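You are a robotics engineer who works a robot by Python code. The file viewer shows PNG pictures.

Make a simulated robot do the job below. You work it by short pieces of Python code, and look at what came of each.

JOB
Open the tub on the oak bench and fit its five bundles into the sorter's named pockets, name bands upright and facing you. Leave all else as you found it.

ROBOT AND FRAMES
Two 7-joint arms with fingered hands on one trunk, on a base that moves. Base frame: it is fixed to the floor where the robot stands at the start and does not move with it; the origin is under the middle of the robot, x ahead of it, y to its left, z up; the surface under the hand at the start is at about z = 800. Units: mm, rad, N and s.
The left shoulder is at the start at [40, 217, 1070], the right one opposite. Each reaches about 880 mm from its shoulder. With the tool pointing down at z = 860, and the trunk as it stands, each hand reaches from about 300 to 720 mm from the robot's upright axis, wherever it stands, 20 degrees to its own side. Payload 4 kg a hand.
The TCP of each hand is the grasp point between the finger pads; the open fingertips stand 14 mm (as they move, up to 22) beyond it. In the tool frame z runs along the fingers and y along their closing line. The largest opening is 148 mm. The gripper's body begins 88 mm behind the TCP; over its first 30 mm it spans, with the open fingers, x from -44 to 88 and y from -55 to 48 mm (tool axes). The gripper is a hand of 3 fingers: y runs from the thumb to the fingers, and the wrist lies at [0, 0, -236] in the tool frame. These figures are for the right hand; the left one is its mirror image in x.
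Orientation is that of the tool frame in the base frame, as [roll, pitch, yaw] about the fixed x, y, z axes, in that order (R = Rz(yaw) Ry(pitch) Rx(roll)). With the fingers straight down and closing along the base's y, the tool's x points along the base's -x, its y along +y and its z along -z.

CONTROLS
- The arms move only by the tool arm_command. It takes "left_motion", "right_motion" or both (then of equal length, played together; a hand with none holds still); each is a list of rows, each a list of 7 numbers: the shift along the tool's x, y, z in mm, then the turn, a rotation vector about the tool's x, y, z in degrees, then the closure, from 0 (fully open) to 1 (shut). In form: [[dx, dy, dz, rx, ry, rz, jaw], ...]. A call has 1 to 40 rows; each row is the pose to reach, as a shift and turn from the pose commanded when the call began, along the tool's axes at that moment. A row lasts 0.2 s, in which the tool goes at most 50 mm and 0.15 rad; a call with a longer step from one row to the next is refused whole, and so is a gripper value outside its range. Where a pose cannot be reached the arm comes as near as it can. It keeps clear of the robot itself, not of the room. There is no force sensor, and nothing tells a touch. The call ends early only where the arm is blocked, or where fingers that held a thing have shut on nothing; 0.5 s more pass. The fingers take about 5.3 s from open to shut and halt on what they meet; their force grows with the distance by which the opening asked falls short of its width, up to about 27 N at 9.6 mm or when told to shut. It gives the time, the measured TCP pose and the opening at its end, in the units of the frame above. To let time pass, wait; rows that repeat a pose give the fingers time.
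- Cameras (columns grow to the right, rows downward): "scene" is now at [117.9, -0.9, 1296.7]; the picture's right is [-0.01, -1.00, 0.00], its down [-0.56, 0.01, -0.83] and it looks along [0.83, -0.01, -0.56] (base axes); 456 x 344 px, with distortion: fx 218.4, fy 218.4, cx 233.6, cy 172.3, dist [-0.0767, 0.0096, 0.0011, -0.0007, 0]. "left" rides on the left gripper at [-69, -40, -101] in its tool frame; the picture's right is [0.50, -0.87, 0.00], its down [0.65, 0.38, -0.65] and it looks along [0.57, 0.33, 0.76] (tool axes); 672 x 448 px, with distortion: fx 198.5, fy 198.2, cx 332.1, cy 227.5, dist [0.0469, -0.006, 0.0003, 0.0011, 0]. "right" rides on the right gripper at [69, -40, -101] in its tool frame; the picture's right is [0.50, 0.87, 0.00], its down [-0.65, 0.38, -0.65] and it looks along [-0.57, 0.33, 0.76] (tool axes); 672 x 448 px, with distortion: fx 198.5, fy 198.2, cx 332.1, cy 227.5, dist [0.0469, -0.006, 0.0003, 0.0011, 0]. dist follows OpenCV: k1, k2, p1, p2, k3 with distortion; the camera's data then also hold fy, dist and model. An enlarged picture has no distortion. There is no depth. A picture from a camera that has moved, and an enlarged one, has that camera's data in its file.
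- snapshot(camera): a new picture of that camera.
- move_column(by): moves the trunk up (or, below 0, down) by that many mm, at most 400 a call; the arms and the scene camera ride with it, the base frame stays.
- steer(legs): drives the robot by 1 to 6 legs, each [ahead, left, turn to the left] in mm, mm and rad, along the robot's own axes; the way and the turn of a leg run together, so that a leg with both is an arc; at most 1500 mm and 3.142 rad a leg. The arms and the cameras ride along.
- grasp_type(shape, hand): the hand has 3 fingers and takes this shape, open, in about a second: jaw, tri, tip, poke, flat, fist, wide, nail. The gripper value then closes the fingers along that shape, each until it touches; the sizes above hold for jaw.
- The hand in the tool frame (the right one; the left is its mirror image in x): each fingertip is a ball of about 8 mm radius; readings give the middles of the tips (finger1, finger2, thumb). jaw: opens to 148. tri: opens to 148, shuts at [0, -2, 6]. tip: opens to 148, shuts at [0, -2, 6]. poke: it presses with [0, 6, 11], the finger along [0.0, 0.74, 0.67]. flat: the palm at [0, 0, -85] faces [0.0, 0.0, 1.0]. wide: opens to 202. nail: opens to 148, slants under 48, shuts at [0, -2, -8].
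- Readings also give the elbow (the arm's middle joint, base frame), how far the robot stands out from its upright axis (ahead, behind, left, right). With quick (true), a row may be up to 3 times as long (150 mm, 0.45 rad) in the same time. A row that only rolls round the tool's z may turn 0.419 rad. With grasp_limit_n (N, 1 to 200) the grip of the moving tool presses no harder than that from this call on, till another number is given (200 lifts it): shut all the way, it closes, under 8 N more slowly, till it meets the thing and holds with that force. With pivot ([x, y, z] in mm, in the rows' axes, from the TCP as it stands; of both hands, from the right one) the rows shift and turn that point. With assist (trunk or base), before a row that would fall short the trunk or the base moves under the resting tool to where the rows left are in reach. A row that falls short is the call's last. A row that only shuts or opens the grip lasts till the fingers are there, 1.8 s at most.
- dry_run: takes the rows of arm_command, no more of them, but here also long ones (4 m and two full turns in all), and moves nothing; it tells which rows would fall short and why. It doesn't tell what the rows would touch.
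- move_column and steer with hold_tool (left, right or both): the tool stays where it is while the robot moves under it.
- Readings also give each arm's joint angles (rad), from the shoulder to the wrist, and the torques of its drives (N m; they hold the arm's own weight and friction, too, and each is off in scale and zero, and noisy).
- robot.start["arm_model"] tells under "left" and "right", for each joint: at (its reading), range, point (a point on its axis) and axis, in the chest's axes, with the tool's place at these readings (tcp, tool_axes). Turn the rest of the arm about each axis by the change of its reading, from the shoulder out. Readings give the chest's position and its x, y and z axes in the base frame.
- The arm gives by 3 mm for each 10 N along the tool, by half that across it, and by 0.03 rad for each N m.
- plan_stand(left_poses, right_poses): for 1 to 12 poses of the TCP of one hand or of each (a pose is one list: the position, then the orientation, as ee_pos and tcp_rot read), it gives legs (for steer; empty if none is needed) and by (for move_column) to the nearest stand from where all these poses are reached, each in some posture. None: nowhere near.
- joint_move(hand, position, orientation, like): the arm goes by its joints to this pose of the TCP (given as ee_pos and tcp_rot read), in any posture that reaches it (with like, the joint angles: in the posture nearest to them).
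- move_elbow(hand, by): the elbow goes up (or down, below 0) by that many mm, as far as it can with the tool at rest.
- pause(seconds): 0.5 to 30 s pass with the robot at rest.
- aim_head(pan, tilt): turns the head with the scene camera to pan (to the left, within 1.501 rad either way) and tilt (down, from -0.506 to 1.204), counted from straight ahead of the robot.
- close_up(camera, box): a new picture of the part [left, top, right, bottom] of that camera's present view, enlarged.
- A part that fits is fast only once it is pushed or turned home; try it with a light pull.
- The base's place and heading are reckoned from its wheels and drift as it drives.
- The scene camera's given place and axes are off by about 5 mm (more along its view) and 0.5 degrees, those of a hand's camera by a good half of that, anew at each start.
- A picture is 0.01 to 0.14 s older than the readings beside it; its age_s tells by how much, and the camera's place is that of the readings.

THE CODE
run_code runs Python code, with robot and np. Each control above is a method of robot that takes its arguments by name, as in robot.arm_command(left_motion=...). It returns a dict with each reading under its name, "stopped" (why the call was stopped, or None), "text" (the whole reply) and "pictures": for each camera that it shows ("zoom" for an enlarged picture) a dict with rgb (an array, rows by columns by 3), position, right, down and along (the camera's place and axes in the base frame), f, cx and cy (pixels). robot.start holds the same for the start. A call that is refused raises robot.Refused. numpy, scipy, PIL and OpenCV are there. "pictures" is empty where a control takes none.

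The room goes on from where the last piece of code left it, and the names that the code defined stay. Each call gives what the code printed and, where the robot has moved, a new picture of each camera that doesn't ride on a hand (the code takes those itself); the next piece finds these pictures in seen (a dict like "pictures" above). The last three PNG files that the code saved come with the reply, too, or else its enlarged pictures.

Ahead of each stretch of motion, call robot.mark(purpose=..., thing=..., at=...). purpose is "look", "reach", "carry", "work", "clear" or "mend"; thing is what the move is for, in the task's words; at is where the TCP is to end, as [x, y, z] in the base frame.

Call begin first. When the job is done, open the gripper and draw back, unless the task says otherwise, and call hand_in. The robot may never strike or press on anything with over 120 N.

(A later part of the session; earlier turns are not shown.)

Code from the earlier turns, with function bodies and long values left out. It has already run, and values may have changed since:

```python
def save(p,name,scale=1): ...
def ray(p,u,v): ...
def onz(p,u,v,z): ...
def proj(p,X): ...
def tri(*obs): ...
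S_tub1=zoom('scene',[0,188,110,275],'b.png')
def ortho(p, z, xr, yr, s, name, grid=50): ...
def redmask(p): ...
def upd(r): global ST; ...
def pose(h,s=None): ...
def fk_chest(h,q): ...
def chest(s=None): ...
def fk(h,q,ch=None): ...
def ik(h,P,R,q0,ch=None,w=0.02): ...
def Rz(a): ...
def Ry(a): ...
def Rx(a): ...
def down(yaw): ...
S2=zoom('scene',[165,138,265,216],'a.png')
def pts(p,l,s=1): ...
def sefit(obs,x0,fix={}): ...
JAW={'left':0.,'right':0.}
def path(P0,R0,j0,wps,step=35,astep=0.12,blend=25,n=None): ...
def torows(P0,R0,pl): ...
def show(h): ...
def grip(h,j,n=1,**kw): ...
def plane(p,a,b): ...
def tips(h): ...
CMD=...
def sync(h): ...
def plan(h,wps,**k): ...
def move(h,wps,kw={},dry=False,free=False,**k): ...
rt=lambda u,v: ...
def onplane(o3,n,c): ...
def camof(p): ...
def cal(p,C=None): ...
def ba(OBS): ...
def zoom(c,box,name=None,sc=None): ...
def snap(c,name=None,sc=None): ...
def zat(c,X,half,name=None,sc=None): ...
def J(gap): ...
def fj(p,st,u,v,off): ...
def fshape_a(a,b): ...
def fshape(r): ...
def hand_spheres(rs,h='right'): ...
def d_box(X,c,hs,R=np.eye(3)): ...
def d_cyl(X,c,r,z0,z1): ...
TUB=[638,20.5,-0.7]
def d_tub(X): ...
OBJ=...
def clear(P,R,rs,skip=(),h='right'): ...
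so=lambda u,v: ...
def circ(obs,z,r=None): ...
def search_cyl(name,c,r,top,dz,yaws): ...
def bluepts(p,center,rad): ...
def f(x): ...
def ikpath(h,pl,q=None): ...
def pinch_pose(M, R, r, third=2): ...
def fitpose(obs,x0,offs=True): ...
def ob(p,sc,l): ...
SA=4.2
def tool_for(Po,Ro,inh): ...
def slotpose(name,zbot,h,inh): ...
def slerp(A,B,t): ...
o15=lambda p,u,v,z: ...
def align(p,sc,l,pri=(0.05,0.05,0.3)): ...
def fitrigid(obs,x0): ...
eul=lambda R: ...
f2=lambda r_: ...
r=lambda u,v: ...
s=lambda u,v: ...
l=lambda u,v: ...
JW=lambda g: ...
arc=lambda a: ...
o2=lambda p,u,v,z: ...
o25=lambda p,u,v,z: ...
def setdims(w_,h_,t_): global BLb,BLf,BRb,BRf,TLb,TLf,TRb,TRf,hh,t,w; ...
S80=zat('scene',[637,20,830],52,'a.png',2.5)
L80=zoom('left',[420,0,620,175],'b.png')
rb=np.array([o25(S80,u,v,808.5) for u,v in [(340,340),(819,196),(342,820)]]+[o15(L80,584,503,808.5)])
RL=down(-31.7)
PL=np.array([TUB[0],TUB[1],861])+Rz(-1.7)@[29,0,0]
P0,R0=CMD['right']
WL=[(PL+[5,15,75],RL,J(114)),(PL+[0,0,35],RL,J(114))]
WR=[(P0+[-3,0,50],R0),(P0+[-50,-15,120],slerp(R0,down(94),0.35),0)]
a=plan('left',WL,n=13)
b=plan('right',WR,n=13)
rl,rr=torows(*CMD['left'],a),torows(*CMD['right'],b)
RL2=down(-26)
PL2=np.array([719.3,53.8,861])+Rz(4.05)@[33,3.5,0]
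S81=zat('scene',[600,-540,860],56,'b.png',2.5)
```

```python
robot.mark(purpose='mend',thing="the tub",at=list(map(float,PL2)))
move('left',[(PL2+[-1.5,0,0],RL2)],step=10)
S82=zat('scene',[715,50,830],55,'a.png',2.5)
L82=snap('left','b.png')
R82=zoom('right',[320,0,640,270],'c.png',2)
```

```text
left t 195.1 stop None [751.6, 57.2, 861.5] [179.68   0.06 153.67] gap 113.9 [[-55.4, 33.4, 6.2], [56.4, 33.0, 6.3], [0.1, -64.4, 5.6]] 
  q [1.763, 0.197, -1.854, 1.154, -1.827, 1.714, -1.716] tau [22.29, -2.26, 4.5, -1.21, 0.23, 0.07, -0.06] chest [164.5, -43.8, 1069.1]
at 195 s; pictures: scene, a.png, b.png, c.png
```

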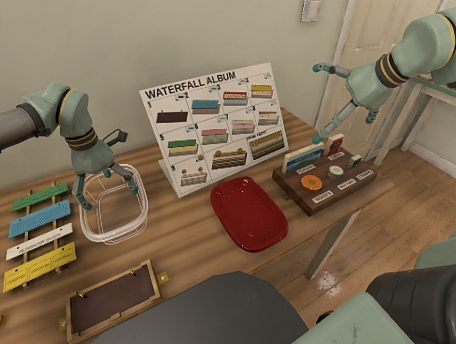

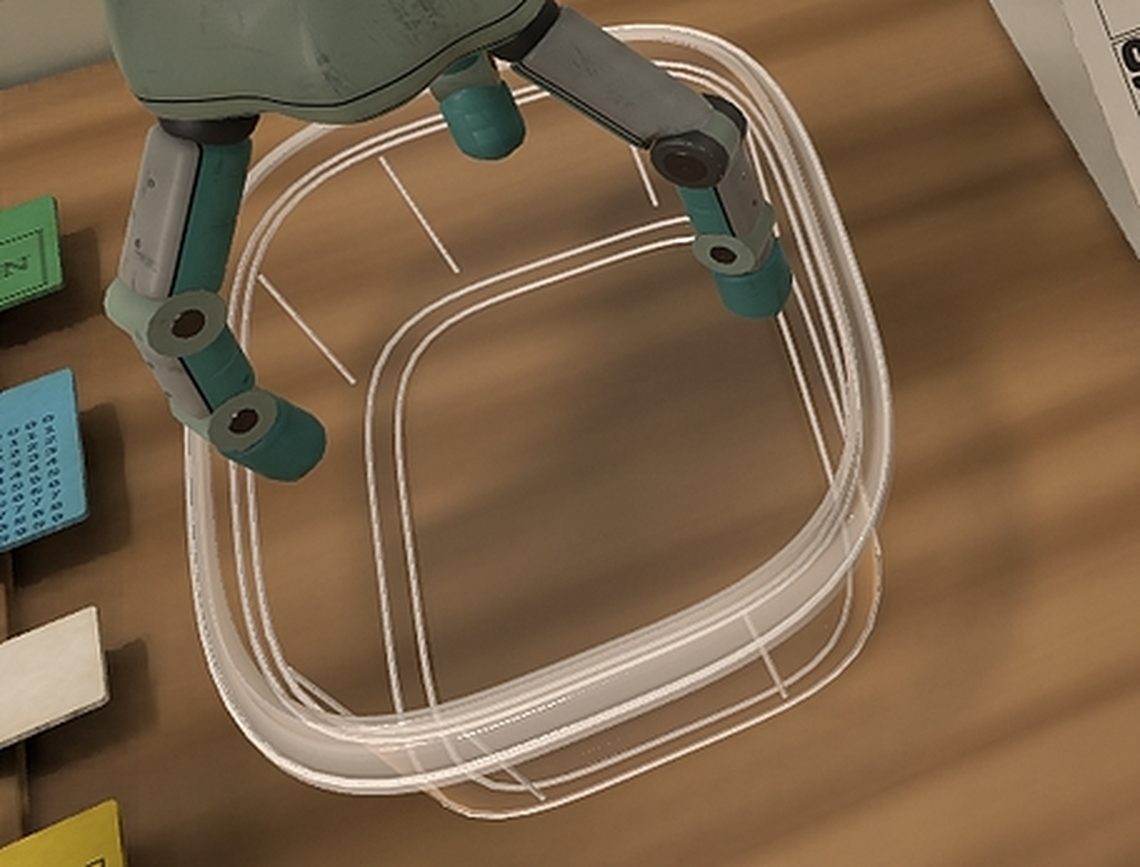

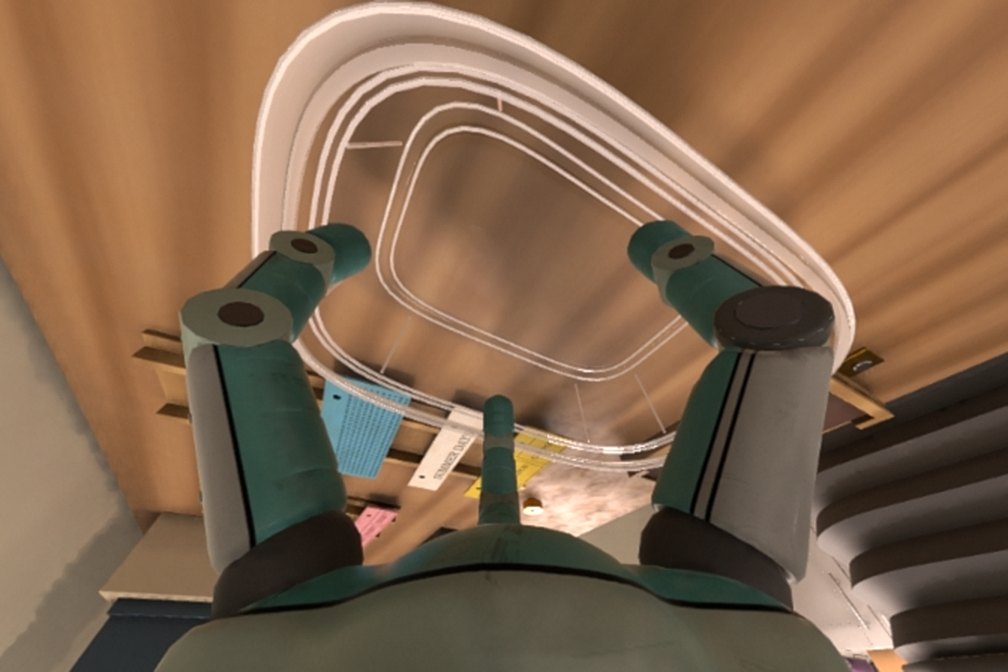

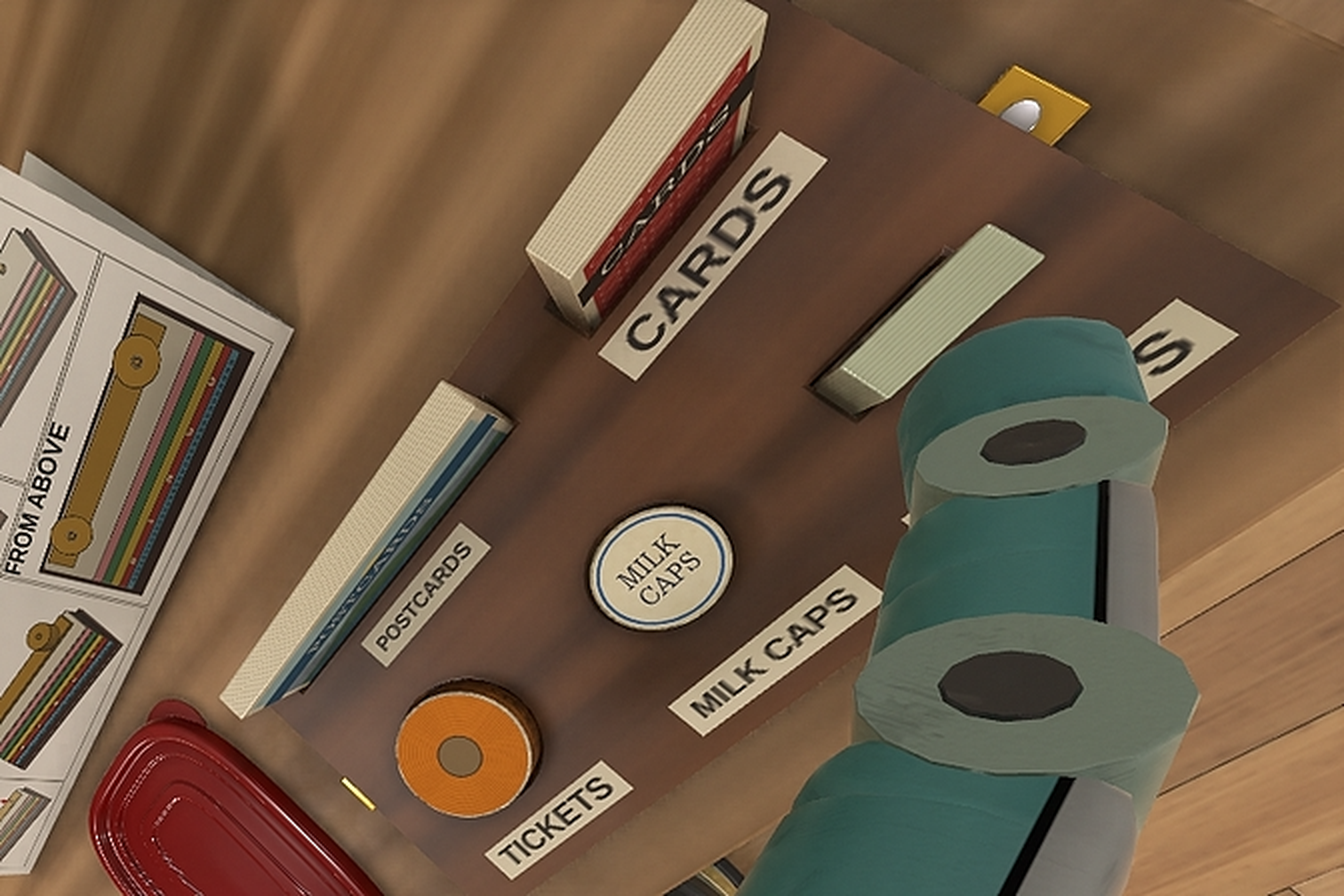

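```python
import inspect
print(pose('left')); print(tips('left')); print(CMD['left'])
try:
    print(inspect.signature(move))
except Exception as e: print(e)
p=snap('scene','S83')
```

```text
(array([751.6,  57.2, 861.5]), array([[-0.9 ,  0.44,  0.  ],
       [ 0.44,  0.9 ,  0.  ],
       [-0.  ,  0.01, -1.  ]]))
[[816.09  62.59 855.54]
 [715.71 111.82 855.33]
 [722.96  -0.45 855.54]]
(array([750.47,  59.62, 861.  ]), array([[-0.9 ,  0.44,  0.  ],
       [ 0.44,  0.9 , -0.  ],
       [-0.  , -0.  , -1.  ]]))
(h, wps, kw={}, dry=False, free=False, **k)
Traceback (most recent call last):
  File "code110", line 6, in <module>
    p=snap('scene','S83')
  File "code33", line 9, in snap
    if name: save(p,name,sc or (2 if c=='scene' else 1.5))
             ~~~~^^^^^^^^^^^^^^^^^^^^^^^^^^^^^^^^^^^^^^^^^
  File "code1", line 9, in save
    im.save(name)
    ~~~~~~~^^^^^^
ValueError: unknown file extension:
at 195 s; pictures: none, as the robot has not moved
```

```python
robot.mark(purpose='clear',thing='the tub',at=[640,170,1010])
P0,R0=CMD['left'][0].copy(),CMD['left'][1].copy()
jn=J(114)
r=move('left',[(P0+np.array([-4,-3,2.]),R0,jn),(P0+np.array([-4,-3,60.]),R0,jn),(np.array([640,170,1010.]),R0,0.0)])
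print(r['stopped'] if isinstance(r,dict) else r)
print(pose('left')); print(tips('left'))
S83=snap('scene','S83.png')
```

```text
left t 197.4 stop None [642.4, 169.2, 1011.3] [179.68   0.11 153.67] gap 147.8 [[-70.5, 40.8, 5.5], [70.5, 41.4, 6.2], [0.2, -82.2, 5.8]] 
  q [2.11, 0.595, -1.824, 1.644, -1.772, 1.955, -1.742] tau [18.15, -4.33, 4.73, -2.04, 0.32, 0.1, -0.09] chest [164.9, -44.6, 1070.1]
None
(array([ 642.4,  169.2, 1011.3]), array([[-0.9 ,  0.44,  0.  ],
       [ 0.44,  0.9 ,  0.  ],
       [-0.  ,  0.01, -1.  ]]))
[[ 723.71  174.52 1006.17]
 [ 597.61  237.6  1005.19]
 [ 605.78   95.64 1005.04]]
at 197 s; pictures: scene, S83.png
```

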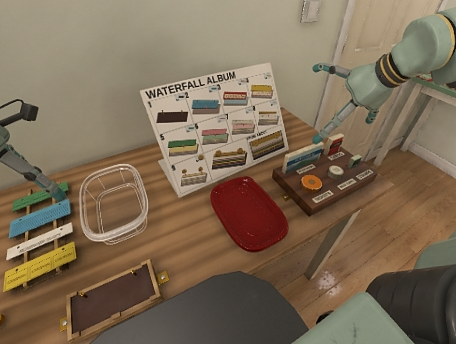

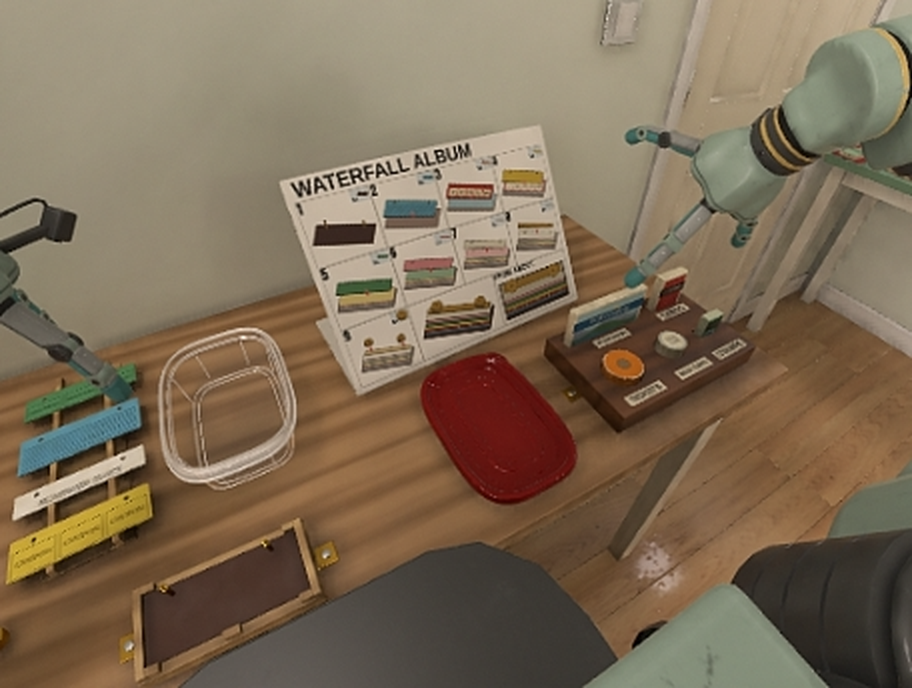

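```python
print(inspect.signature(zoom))
Z84=zoom('scene',[265,120,385,220],'Z84.png',2)
R84=snap('right','R84.png')
Z85=zoom('scene',[0,150,190,344],'Z85.png',2)
print(pose('right')); print(tips('right'))
```

```text
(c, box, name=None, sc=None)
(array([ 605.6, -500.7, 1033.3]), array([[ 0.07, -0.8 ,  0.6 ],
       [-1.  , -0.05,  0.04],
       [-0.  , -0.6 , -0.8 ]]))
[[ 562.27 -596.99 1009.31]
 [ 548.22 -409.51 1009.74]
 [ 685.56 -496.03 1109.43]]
at 197 s; pictures: Z84.png, R84.png, Z85.png
```

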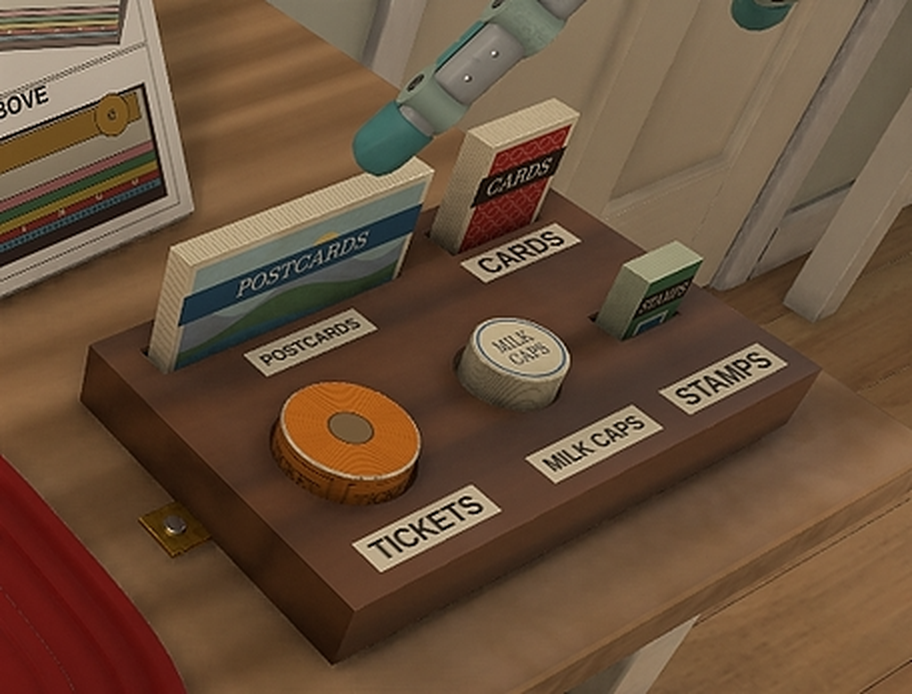

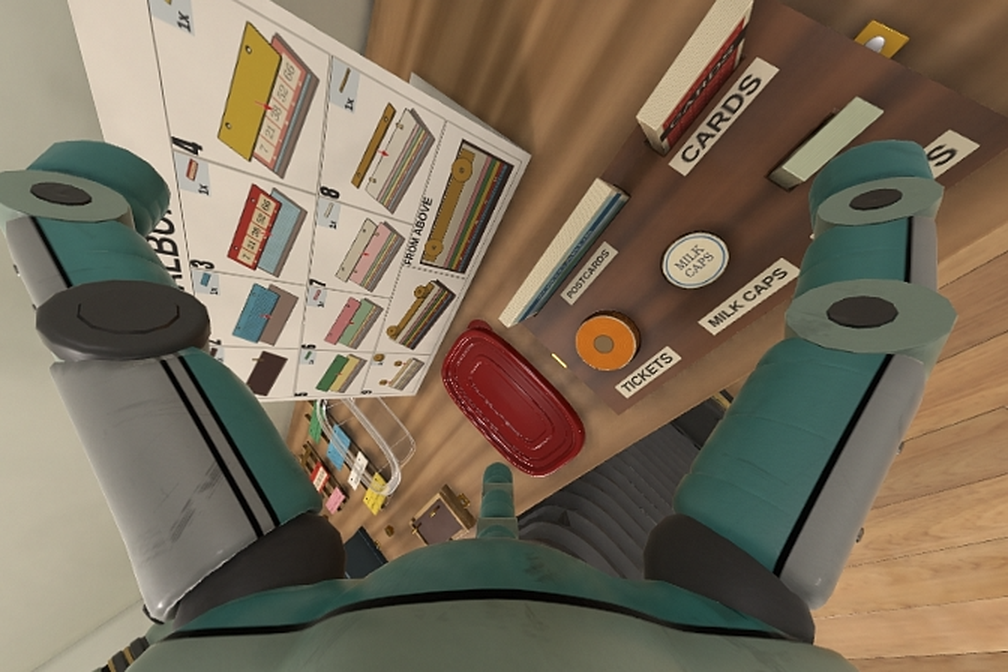

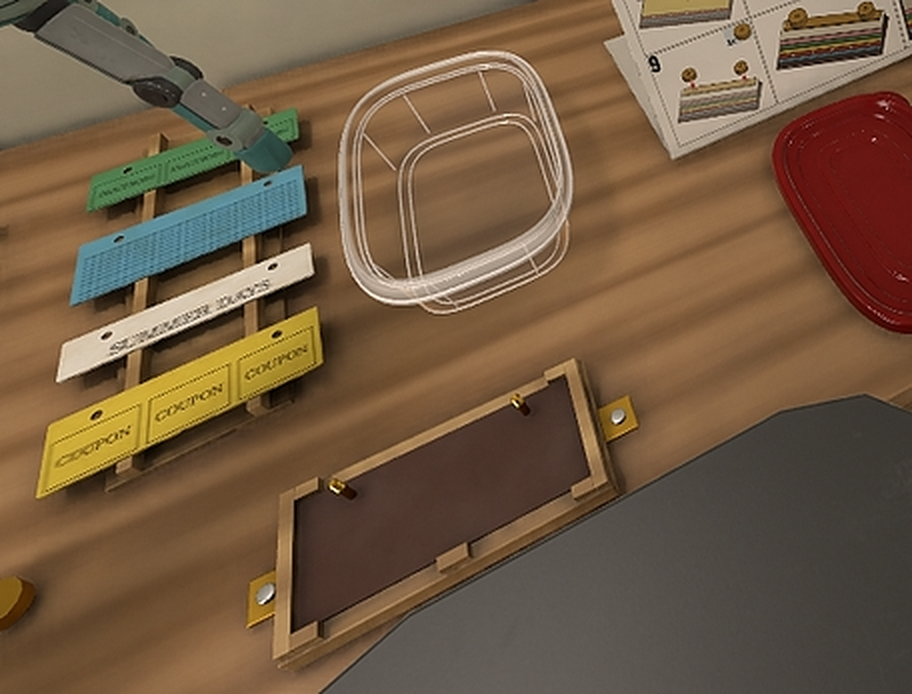

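```python
Z86=zoom('scene',[292,163,332,193],'Z86.png',2)
Z87=zoom('right',[375,195,445,255],'Z87.png',1.5)
try:
    print(tri((R82,241/2,719/2),(S81,183/2.5,398/2.5)))
    print(tri((R82,477/2,405/2),(S81,534/2.5,262/2.5)))
    print(tri((R82,570/2,280/2),(S81,616/2.5,230/2.5)))
except Exception as e: print(e)
```

```text
(array([ 629.34, -416.74,  896.11]), [0.0, 0.0])
(array([ 640.13, -556.54,  894.57]), [0.5, 0.5])
(array([ 643.23, -593.04,  893.96]), [0.7, 0.7])
at 197 s; pictures: Z86.png, Z87.png
```

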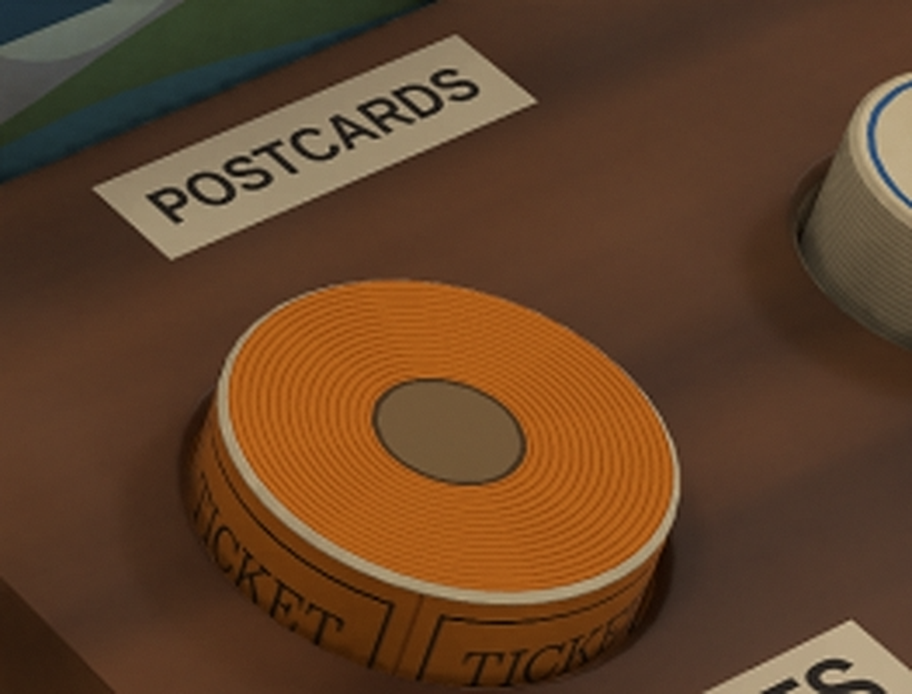

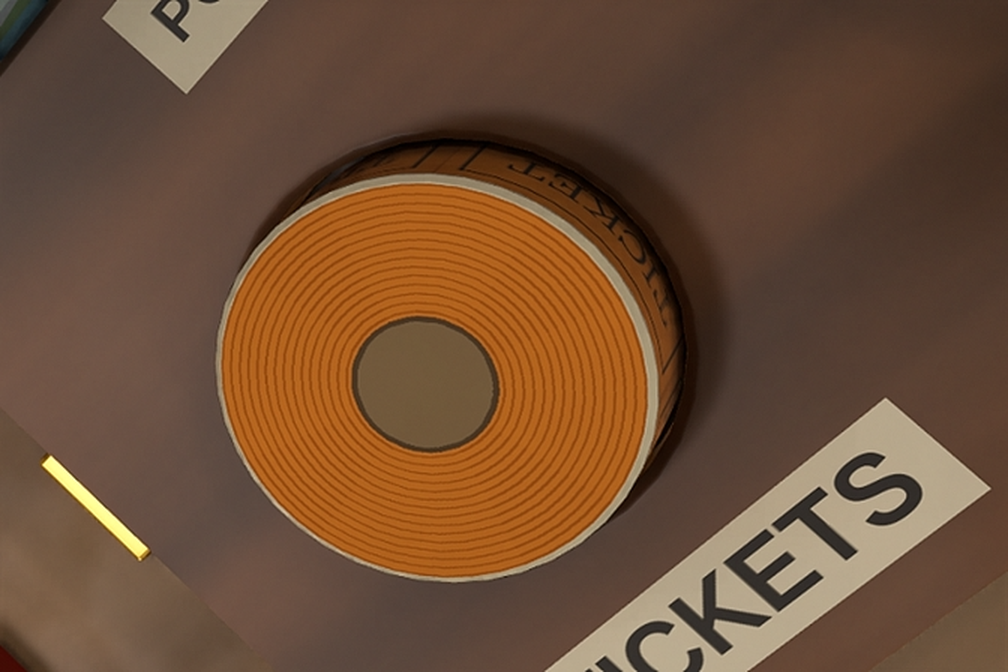

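Request:
hand_in()

```text
Handed in.
```

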